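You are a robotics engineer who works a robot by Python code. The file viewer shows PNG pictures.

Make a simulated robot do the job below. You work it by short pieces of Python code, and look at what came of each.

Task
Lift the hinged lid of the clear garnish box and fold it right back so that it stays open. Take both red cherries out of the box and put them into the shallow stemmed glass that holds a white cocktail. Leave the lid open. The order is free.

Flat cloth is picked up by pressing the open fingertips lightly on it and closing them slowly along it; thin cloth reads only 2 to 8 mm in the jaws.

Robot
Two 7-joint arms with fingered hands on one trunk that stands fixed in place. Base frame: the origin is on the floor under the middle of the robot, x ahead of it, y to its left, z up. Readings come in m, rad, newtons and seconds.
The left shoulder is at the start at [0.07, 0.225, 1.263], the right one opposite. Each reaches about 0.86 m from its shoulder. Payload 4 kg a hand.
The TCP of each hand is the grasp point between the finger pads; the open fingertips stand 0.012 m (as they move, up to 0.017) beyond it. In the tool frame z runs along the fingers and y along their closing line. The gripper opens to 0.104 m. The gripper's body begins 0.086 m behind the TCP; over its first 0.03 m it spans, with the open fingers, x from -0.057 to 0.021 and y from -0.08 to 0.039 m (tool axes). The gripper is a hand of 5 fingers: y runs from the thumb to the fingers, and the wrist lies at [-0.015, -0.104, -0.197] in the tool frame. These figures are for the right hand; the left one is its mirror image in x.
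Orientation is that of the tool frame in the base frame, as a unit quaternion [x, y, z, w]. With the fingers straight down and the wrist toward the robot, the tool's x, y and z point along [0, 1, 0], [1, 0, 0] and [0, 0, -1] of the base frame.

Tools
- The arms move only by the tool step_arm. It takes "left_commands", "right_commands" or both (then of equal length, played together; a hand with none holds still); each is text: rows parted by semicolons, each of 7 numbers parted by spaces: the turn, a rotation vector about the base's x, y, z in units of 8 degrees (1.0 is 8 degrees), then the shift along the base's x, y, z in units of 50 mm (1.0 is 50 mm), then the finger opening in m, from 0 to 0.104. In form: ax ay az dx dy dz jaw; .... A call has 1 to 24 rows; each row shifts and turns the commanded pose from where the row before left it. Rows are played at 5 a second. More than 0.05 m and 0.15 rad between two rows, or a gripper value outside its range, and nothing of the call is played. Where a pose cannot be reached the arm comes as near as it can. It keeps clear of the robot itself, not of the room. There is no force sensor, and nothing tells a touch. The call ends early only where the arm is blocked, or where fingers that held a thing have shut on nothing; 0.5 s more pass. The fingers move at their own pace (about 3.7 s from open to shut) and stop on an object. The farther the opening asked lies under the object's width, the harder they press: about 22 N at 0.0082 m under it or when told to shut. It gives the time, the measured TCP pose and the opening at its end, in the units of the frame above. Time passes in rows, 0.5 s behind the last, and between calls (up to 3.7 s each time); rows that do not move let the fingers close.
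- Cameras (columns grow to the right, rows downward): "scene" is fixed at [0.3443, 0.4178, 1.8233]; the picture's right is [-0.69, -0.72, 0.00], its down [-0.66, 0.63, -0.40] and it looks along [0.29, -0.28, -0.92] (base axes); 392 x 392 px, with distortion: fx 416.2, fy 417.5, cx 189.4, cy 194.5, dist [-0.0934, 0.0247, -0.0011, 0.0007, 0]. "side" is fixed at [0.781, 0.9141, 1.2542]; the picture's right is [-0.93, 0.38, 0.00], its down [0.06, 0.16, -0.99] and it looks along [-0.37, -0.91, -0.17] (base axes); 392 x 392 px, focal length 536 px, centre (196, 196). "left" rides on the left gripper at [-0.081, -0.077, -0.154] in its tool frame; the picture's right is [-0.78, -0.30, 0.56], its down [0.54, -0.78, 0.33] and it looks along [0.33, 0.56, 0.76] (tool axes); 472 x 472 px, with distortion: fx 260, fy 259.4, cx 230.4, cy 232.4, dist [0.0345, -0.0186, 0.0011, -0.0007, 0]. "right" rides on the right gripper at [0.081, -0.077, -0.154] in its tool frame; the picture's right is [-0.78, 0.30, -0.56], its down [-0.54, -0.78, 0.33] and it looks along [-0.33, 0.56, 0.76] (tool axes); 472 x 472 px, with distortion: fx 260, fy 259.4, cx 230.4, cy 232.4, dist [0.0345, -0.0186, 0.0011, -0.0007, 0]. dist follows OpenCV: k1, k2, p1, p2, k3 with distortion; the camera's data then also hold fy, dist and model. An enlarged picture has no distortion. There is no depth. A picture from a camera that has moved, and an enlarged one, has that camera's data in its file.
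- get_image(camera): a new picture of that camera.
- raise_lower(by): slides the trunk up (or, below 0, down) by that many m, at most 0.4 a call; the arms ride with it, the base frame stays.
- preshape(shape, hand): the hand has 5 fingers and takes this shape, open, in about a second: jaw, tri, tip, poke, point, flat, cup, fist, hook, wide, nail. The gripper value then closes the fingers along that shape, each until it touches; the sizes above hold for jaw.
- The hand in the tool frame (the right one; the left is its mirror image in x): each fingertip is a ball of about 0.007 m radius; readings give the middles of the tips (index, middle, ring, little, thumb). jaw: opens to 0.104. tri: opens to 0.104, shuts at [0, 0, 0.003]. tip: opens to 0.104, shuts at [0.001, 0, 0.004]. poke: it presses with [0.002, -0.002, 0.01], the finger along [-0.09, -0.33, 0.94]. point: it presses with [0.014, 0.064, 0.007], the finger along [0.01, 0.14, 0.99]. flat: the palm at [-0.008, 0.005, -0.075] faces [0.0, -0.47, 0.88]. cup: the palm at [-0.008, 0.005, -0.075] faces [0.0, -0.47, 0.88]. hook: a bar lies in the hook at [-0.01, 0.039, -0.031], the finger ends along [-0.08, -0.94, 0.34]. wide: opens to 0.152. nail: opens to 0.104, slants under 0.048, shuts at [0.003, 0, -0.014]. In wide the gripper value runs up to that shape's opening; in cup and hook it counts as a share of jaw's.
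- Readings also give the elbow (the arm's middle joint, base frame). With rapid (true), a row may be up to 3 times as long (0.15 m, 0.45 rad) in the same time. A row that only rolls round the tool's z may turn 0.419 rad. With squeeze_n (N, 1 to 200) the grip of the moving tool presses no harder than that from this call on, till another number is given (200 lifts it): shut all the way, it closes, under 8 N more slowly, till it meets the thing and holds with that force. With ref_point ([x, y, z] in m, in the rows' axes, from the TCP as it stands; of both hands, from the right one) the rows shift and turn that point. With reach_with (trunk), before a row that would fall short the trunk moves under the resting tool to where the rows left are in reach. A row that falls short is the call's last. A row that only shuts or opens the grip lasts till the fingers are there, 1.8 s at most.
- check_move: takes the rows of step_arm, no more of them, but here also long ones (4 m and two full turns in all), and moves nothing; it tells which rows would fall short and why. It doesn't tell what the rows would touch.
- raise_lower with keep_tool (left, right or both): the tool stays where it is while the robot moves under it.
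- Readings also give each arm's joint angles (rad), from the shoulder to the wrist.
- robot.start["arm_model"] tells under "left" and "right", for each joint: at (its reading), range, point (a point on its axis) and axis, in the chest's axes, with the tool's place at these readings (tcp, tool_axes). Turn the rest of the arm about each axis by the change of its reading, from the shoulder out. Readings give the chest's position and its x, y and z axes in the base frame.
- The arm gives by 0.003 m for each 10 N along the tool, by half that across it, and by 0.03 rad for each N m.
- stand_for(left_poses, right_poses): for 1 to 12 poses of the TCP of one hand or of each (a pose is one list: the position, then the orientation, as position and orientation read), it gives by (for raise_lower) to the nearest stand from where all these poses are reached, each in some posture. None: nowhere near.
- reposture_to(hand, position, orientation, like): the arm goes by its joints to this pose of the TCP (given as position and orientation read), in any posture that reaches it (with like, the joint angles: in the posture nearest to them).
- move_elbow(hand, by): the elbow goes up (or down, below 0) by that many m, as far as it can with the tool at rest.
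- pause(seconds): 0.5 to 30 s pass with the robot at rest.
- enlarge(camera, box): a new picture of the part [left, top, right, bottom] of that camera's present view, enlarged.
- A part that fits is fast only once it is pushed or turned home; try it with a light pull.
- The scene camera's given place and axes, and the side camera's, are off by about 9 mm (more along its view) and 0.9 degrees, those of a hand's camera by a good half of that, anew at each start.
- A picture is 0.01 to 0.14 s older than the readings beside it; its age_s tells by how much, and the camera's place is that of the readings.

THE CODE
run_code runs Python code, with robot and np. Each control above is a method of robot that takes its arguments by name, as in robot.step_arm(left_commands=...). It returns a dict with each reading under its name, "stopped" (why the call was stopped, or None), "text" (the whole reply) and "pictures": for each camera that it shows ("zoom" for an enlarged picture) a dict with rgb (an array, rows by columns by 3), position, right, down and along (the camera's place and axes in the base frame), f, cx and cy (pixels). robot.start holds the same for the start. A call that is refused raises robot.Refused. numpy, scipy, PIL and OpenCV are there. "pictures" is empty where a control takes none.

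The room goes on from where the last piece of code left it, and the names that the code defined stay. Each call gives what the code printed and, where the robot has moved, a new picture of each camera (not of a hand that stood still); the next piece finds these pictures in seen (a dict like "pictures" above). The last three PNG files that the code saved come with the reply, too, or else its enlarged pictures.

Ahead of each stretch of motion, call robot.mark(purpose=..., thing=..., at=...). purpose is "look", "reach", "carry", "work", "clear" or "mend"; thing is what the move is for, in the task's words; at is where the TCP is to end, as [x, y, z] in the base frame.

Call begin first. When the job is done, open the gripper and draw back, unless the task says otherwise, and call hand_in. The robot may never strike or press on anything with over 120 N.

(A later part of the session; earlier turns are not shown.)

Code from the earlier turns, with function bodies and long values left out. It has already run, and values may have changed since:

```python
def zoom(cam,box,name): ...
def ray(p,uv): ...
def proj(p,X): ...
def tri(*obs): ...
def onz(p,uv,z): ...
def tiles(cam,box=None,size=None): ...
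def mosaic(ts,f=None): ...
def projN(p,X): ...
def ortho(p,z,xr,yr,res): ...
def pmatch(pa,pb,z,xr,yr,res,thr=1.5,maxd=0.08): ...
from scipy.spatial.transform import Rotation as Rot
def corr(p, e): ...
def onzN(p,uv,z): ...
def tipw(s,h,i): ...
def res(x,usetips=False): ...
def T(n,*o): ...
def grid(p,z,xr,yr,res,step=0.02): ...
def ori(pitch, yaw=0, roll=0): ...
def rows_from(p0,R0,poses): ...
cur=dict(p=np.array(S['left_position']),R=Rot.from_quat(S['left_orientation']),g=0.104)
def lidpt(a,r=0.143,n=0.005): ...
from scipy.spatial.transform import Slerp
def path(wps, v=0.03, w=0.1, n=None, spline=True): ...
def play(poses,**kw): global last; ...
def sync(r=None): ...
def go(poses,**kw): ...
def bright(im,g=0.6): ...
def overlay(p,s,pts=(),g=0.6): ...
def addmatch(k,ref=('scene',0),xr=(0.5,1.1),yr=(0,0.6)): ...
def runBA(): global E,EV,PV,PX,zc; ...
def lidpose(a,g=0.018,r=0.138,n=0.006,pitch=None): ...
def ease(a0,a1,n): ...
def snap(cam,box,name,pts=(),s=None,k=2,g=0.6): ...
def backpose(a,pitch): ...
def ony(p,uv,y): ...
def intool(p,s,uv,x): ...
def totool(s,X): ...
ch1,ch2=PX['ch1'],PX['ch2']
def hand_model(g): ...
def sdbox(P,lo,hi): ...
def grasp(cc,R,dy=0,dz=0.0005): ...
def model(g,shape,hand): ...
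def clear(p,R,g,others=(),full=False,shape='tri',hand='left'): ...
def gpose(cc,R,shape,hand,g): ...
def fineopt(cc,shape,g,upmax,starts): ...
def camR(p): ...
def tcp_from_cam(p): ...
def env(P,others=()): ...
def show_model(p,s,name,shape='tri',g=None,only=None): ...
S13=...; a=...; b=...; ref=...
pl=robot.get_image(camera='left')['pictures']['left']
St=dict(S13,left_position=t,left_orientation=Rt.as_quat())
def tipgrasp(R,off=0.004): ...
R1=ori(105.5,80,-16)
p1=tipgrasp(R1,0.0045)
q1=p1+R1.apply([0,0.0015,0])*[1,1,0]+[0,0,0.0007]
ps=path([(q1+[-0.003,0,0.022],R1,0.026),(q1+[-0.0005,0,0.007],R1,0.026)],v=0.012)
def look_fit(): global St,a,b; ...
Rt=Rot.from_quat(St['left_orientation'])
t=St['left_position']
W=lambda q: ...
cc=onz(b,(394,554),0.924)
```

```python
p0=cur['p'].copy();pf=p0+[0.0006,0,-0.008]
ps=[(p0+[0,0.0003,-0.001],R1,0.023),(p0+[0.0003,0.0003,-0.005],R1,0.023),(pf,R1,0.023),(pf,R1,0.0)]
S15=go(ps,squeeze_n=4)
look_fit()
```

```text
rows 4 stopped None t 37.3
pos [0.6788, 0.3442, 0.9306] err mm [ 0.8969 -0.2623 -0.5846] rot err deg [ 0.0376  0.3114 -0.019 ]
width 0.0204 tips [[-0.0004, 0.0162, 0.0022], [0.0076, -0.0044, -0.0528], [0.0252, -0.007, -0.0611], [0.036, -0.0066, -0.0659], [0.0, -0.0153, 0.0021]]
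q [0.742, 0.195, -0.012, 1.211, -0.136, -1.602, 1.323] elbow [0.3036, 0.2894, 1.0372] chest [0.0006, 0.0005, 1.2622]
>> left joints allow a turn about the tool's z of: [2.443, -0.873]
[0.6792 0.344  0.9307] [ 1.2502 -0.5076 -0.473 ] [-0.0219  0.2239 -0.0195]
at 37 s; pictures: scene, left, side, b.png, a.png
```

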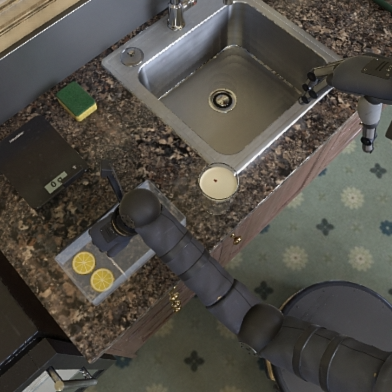

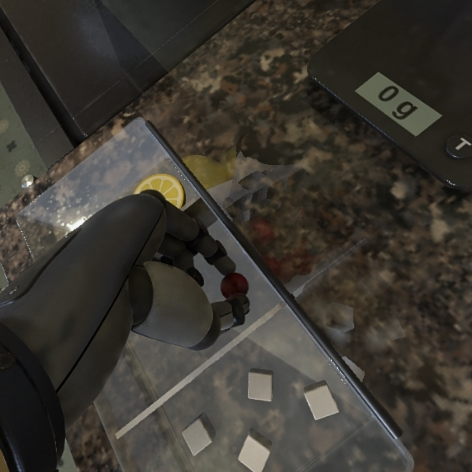

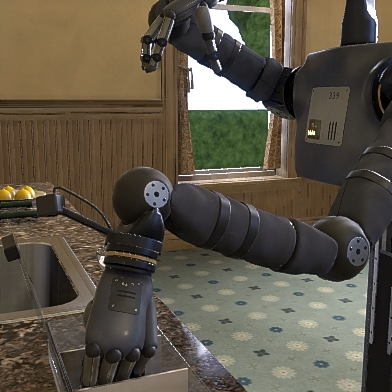

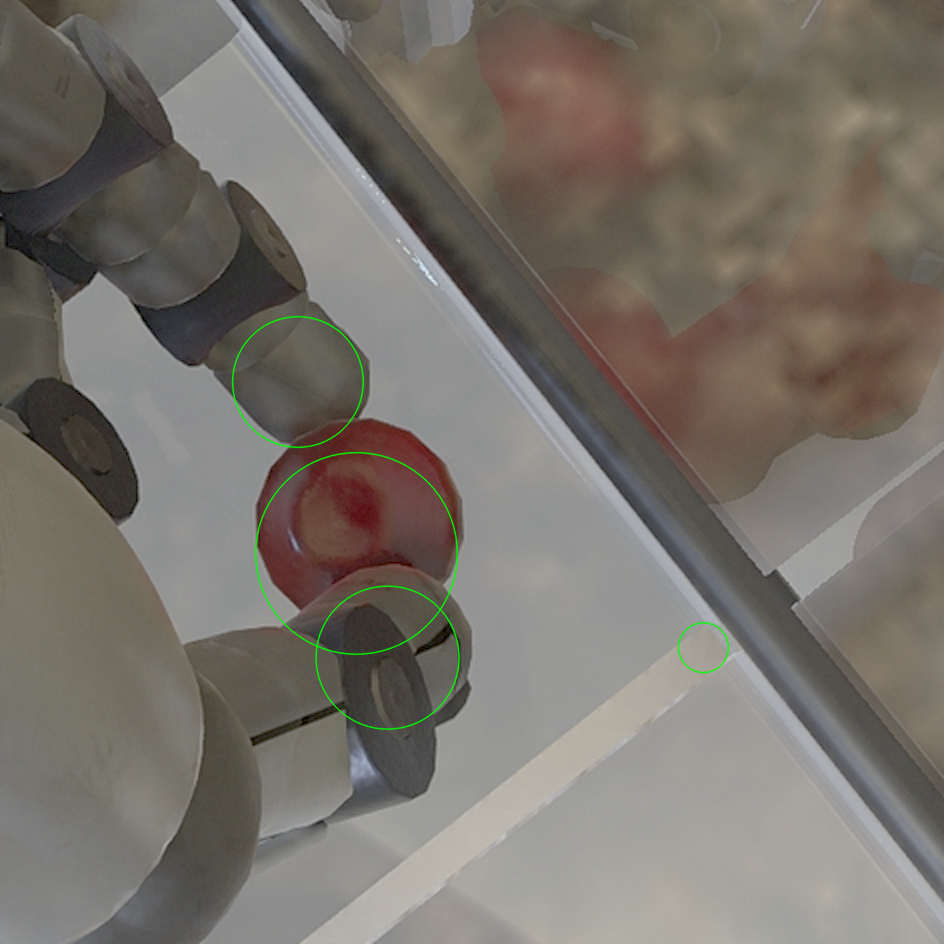

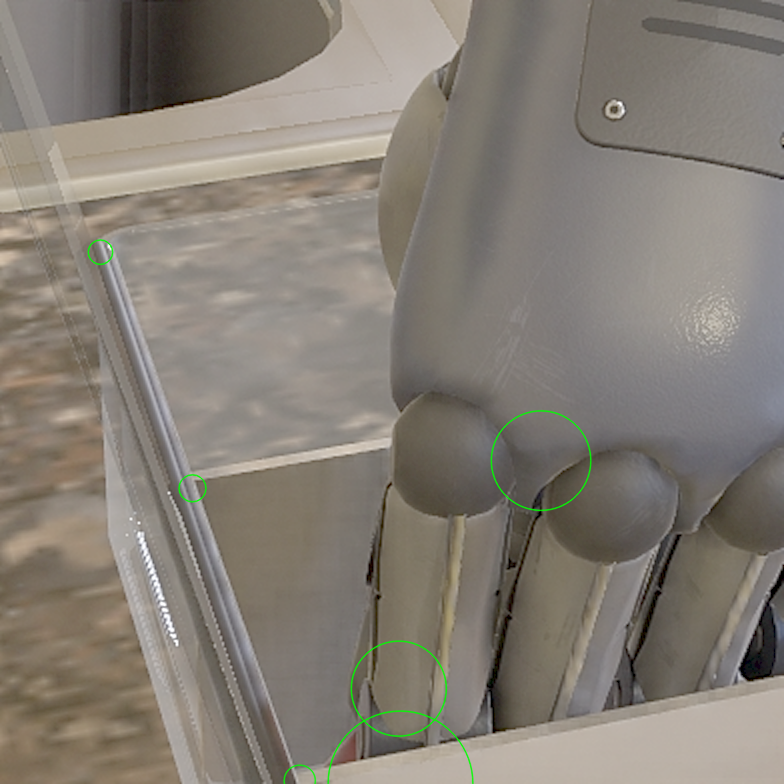

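```python
robot.mark(purpose='carry',thing='second red cherry',at=[0.564,0.123,1.026])
ps=[(pf+np.array([-0.2,0,1])*h,R1,0.0) for h in (0.005,0.014,0.028,0.043,0.053)]
S16=go(ps)
look_fit()
c=snap('scene',[185,150,251,216],'c',g=0.8)
```

```text
rows 5 stopped None t 38.8
pos [0.6672, 0.3445, 0.9845] err mm [-0.1031  0.0377  0.3154] rot err deg [0.1375 0.1876 0.0121]
width 0.0205 tips [[-0.0004, 0.0162, 0.0022], [0.0081, -0.0027, -0.0552], [0.0244, -0.0058, -0.0614], [0.0368, -0.0072, -0.0678], [0.0, -0.0153, 0.0021]]
q [0.778, 0.22, -0.023, 1.332, -0.115, -1.754, 1.297] elbow [0.3097, 0.2942, 1.0504] chest [0.0005, 0.0006, 1.262]
>> left joints allow a turn about the tool's z of: [2.793, -1.047]
[0.667  0.3463 0.9848] [-0.2686  1.8405  0.571 ] [ 0.1449  0.2979 -0.0472]
at 39 s; pictures: scene, left, side, b.png, a.png, c.png
```

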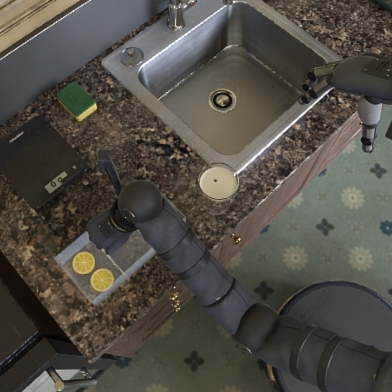

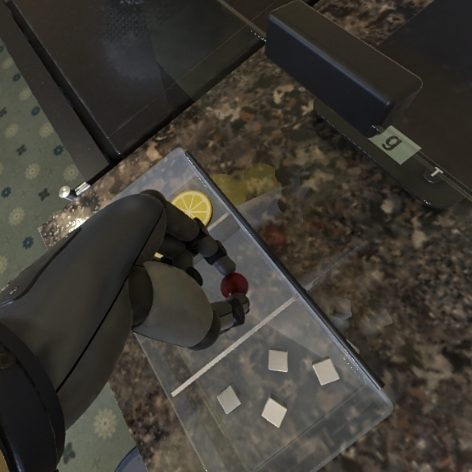

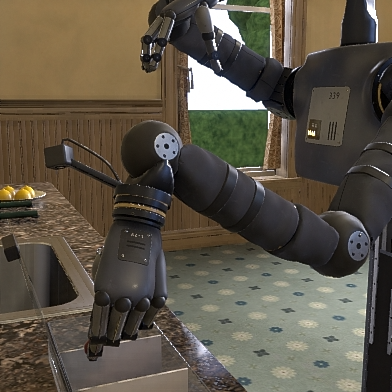

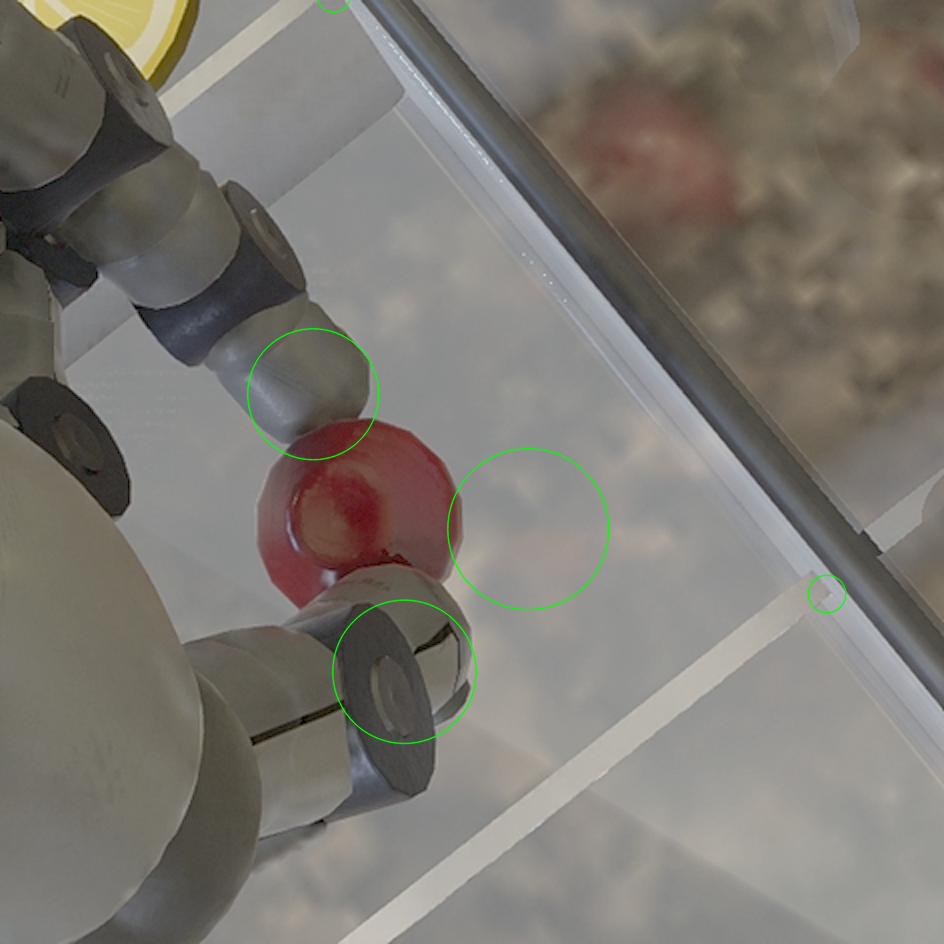

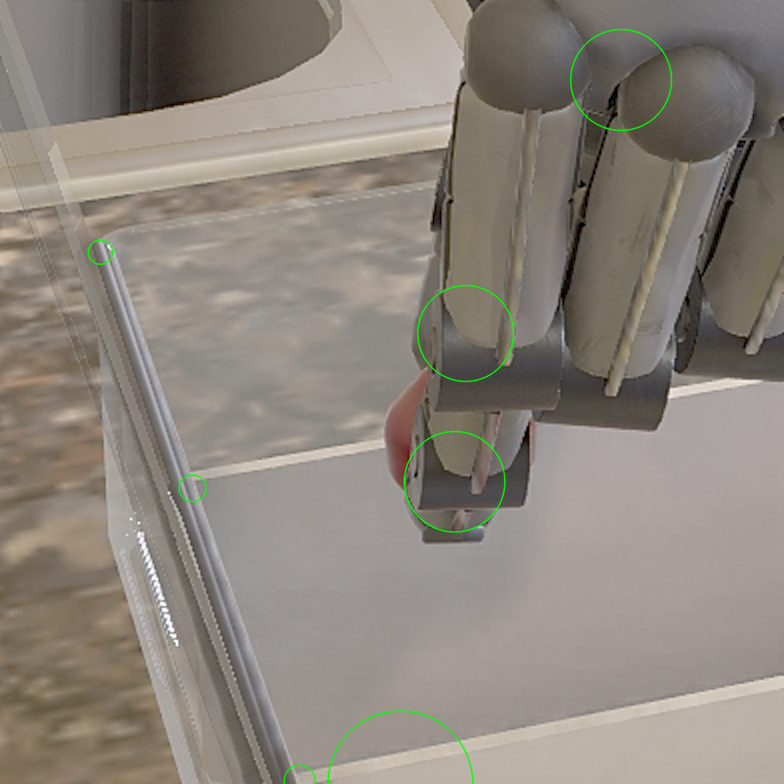

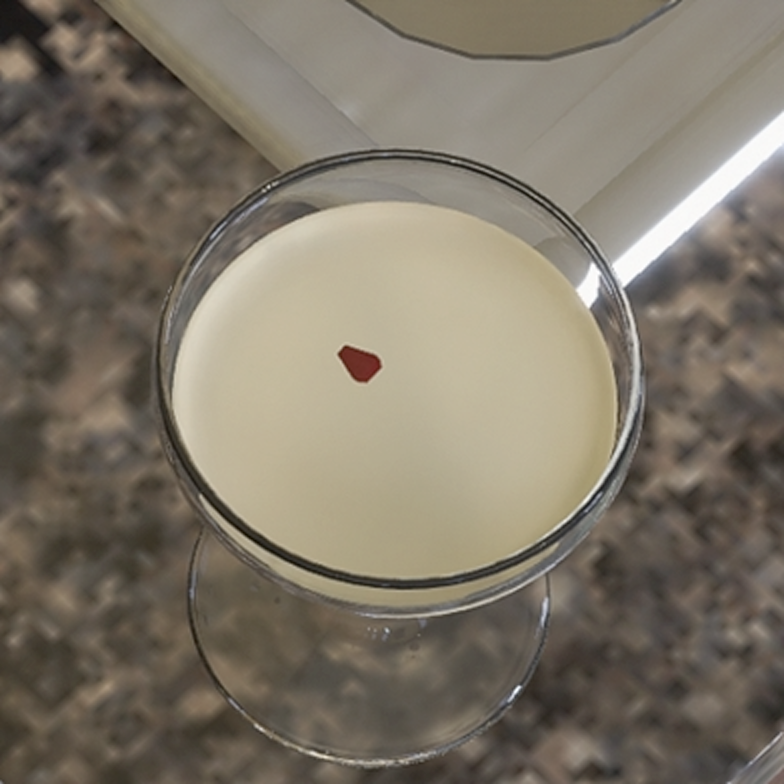

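```python
f1=onz(c,(361,363),1.005);print('first cherry',f1)
cin=np.array([0,0,0.006]);cands={}
for o in [(90,75,-16),(88,60,-16),(88,45,-15),(85,30,-10)]:
    Rg2=ori(*o);pg2=np.array([0.5625,0.1285,1.0195])-Rg2.apply(cin)
    mid=Slerp([0,1],Rot.concatenate([R1,Rg2]))
    ps=path([([0.642,0.30,1.048],mid(0.3),0),([0.576,0.172,1.068],mid(0.9),0),(pg2+[0,0.001,0.028],Rg2,0)],v=0.028)
    ps=ps[:-1]+[(pg2+[0,0,h],Rg2,0) for h in (0.022,0.011,0.004,0)]
    ex=[(pg2+[0,0.005,0.05],Rg2,0)]
    print(o,pg2,clear(pg2,Rg2,0.028,full=True,shape='tip'),min(clear(p,R,0.02,shape='tip')[:3] for p,R,g in ps[:-3]))
    print('   ',robot.check_move(left_commands=rows_from(cur['p'],cur['R'],ps+ex))['text'].split('\n')[0]);cands[o]=(ps,pg2,Rg2)
```

```text
first cherry [0.5836 0.1276 1.005 ]
(90, 75, -16) [0.5609 0.1289 1.0253] ({'glass': (5.8, 'tt-td')}, 101.0) (20.1, 'glass', 'tt-td')
    every row is in reach
(88, 60, -16) [0.561  0.1291 1.0253] ({'glass': (3.8, 'tt-td')}, 100.3) (18.6, 'glass', 'tt-td')
    every row is in reach
(88, 45, -15) [0.5613 0.1294 1.0253] ({'glass': (2.7, 'tt-td')}, 100.3) (17.8, 'glass', 'tt-td')
    every row is in reach
(85, 30, -10) [0.5615 0.1291 1.0254] ({'glass': (1.4, 'tt-td')}, 99.2) (16.6, 'glass', 'tt-td')
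    every row is in reach
at 39 s; pictures: scene, side
```

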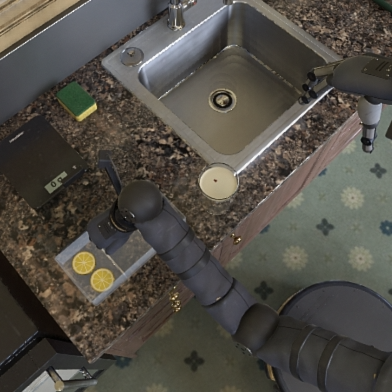

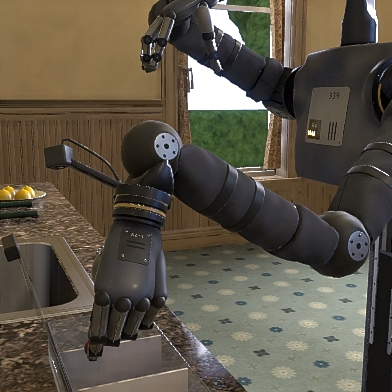

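```python
RT=np.array([tipw(S16,'right',i)+[0,0,dz] for i in range(5) for dz in (0,0.02,0.04,0.07)])
def selfgap(p,R):
    n,P,r=model(0.02,'tip','left');W=p+R.apply(P)
    return float(round((np.linalg.norm(W[:,None]-RT[None],axis=2)-r[:,None]-0.009).min()*1000))
for o,xy in [((93,75,-12),(0.5635,0.130)),((90,30,-5),(0.5665,0.132)),((92,15,0),(0.5655,0.131)),((92,5,0),(0.5655,0.131))]:
    Rg2=ori(*o);pg2=np.array([*xy,1.0195])-Rg2.apply(cin)
    mid=Slerp([0,1],Rot.concatenate([R1,Rg2]))
    ps=path([([0.642,0.30,1.045],mid(0.3),0),([0.578,0.175,1.06],mid(0.92),0),(pg2+[0,0.002,0.024],Rg2,0)],v=0.028,w=0.11)
    ps=ps[:-1]+[(pg2+[0,0,h],Rg2,0) for h in (0.018,0.009,0.003,0)]
    ex=[(pg2+[0,0.005,0.03],Rg2,0)]
    print(o,pg2,len(ps),clear(pg2,Rg2,0.028,full=True,shape='tip'),min(clear(p,R,0.02,shape='tip')[:3] for p,R,g in ps[:-4]),[selfgap(p,R) for p,R,g in (ps+ex)[-9:]])
    print('   ',robot.check_move(left_commands=rows_from(cur['p'],cur['R'],ps+ex))['text'].split('\n')[0]);cands[o]=(ps,pg2,Rg2)
```

```text
(93, 75, -12) [0.5624 0.1306 1.0254] 15 ({'glass': (7.7, 'idp')}, 100.0) (20.9, 'glass', 'it-idp') [56.0, 29.0, 12.0, 8.0, 15.0, 23.0, 29.0, 32.0, 4.0]
    every row is in reach
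(90, 30, -5) [0.5662 0.1325 1.0255] 15 ({'glass': (7.4, 'tt-td')}, 101.0) (22.4, 'glass', 'it-idp') [79.0, 53.0, 41.0, 42.0, 45.0, 51.0, 56.0, 58.0, 38.0]
    every row is in reach
(92, 15, 0) [0.5657 0.1311 1.0255] 17 ({'glass': (6.1, 'tt-td')}, 100.2) (21.7, 'glass', 'it-idp') [63.0, 45.0, 38.0, 41.0, 48.0, 53.0, 57.0, 59.0, 37.0]
    every row is in reach
(92, 5, 0) [0.5657 0.131  1.0255] 18 ({'glass': (5.8, 'tt-td')}, 100.2) (22.1, 'glass', 'it-idp') [59.0, 43.0, 36.0, 41.0, 49.0, 58.0, 64.0, 67.0, 37.0]
    every row is in reach
at 39 s; pictures: scene, side
```

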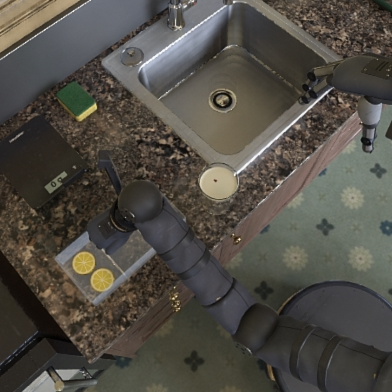

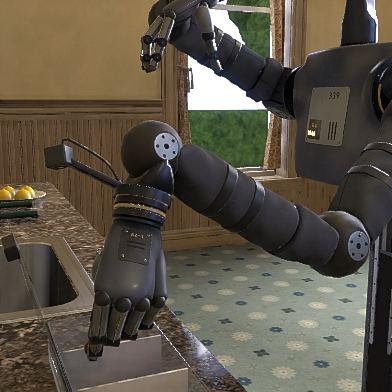

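```python
ps,pg2,Rg2=cands[(90,30,-5)]
robot.mark(purpose='carry',thing='second red cherry',at=pg2.round(4).tolist())
S17=go(ps)
b=snap('left',[145,185,345,385],'b',g=0.7);a=snap('side',[80,200,175,295],'a')
```

```text
rows 15 stopped None t 42.1
pos [0.5668, 0.1332, 1.0237] err mm [ 0.5615  0.7471 -1.7772] rot err deg [ 0.0056 -0.1605  0.2034]
width 0.0205 tips [[-0.0004, 0.0162, 0.0022], [0.0081, -0.0027, -0.0552], [0.0244, -0.0058, -0.0614], [0.0368, -0.0072, -0.0678], [0.0, -0.0153, 0.0021]]
q [0.806, 0.347, -0.735, 1.888, 0.215, -1.957, 1.232] elbow [0.3071, 0.3266, 1.056] chest [0.0006, 0.0005, 1.2618]
>> left joints allow a turn about the tool's z of: [4.189, -1.571]
at 42 s; pictures: scene, left, side, b.png, a.png
```

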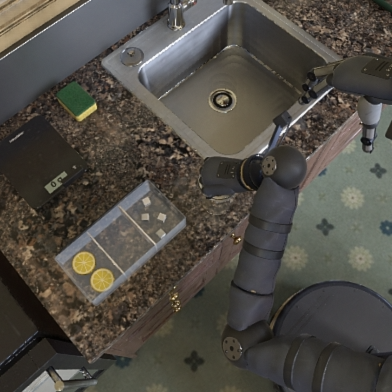

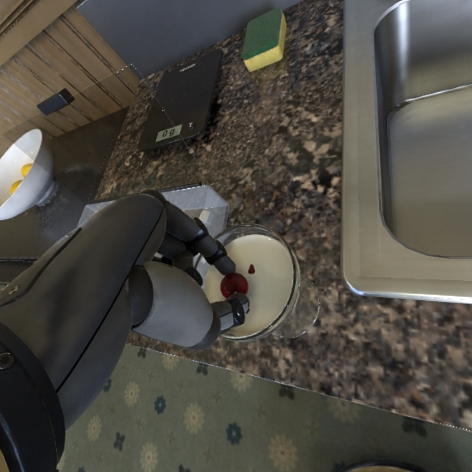

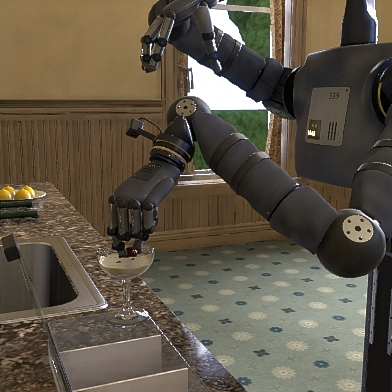

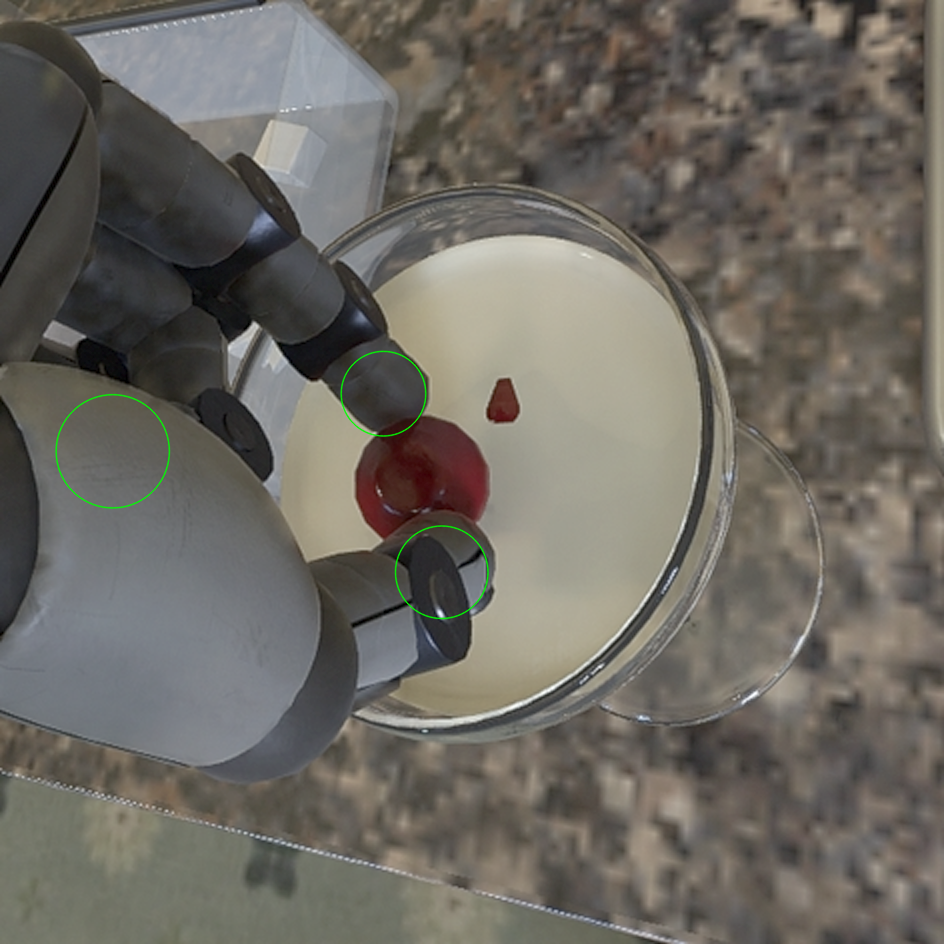

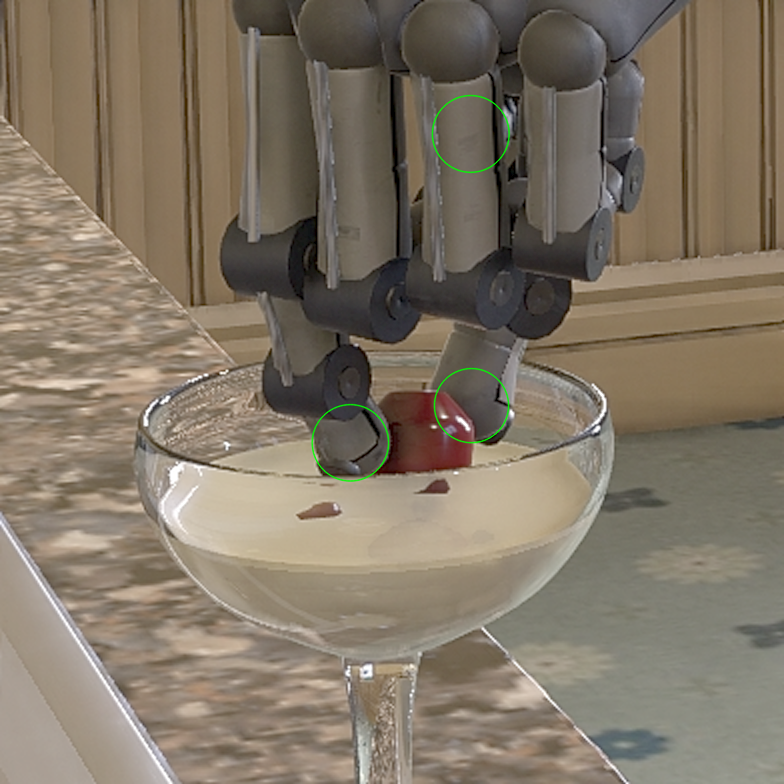

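```python
endp=np.array([0.505,0.30,1.115])
psA=[(pg2,Rg2,0.028),(pg2+[0,0,0.008],Rg2,0.029),(pg2+[0,0.001,0.024],ori(88,29,-5),0.033),(pg2+[-0.001,0.006,0.042],ori(85,27,-5),0.038)]
save=dict(cur);cur.update(p=psA[-1][0],R=psA[-1][1],g=0.038)
psB=path([([0.552,0.185,1.096],ori(80,20,-3),0.06),(endp,ori(76,10,0),0.104)],v=0.025)
cur.update(save)
print([(clear(p,R,g,shape='tip')[0],selfgap(p,R)) for p,R,g in psA+psB])
robot.mark(purpose='clear',thing='second red cherry',at=endp.tolist())
S18=go(psA+psB)
if S18:
    a=snap('side',[0,182,210,392],'a',ref[1:]);c=snap('scene',[185,150,251,216],'c',g=0.8);b=snap('scene',[0,80,260,340],'b',ref[1:])
```

```text
[(7.4, 58.0), (9.7, 52.0), (18.2, 45.0), (31.9, 29.0), (34.9, 26.0), (42.8, 21.0), (54.1, 21.0), (66.1, 32.0), (81.6, 49.0), (99.8, 69.0), (119.8, 84.0), (141.5, 100.0), (152.2, 115.0), (152.9, 122.0)]
rows 14 stopped None t 46.1
pos [0.5047, 0.3005, 1.1163] err mm [-0.3  0.5  1.3] rot err deg [ 0.3316 -0.0798  0.0132]
width 0.1006 tips [[0.0003, 0.0572, 0.0031], [0.0086, -0.0041, -0.0461], [0.0249, -0.0069, -0.0565], [0.0373, -0.0088, -0.0617], [0.0003, -0.0597, 0.0007]]
q [0.586, 0.965, -0.312, 2.321, 0.618, -1.655, 0.862] elbow [0.1946, 0.4931, 1.1125] chest [0.0003, 0.0008, 1.262]
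>> left joints allow a turn about the tool's z of: [4.014, -0.524]
at 46 s; pictures: scene, left, side, a.png, c.png, b.png
```

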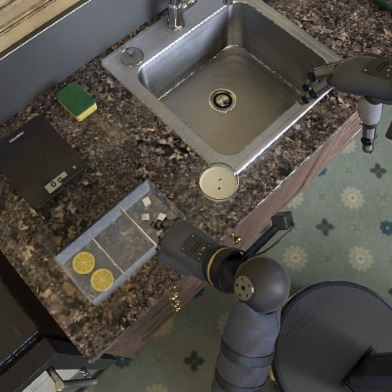

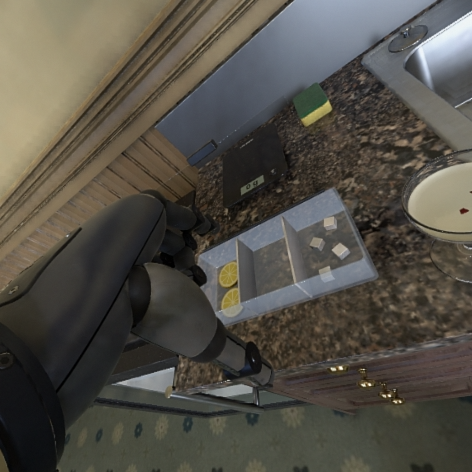

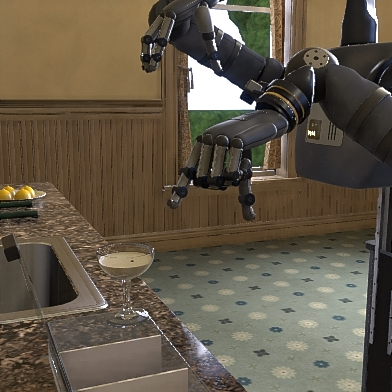

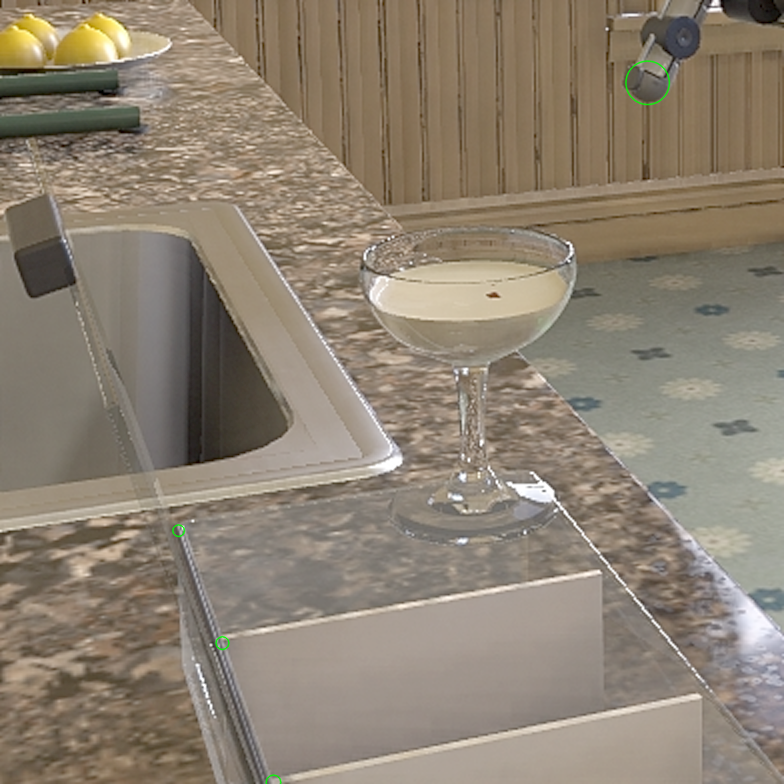

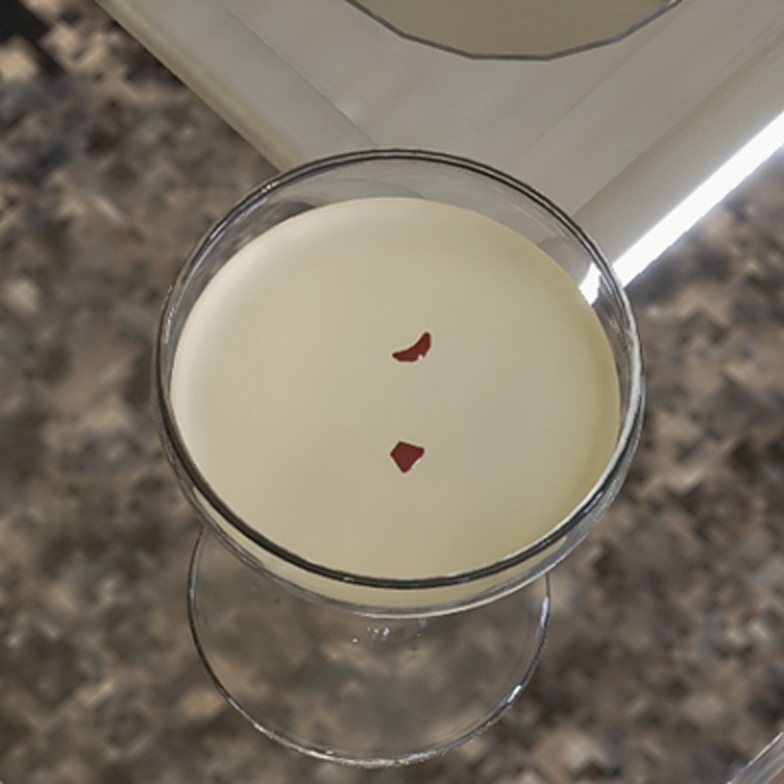

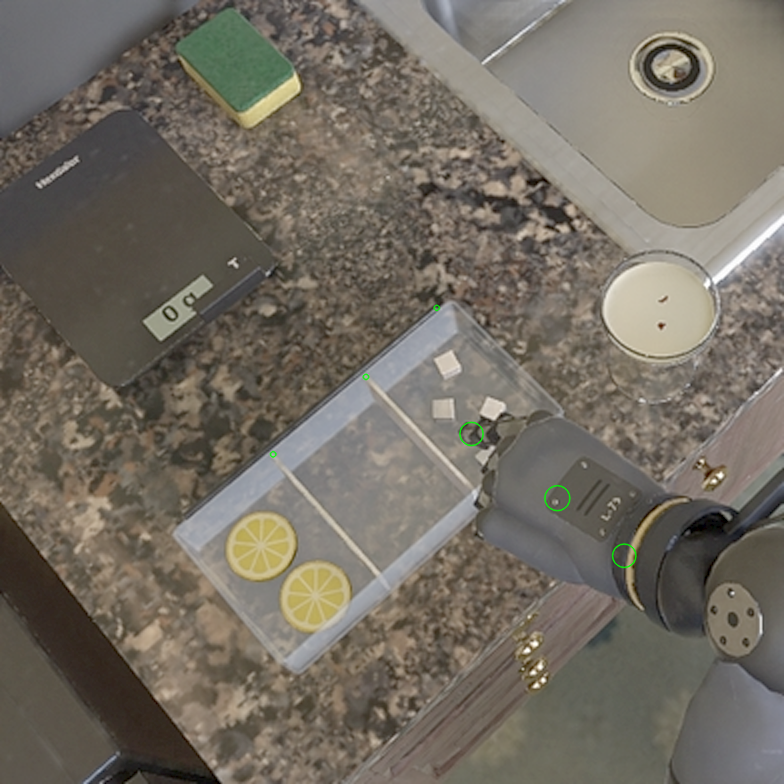

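Request:
hand_in()

```text
Handed in.
```

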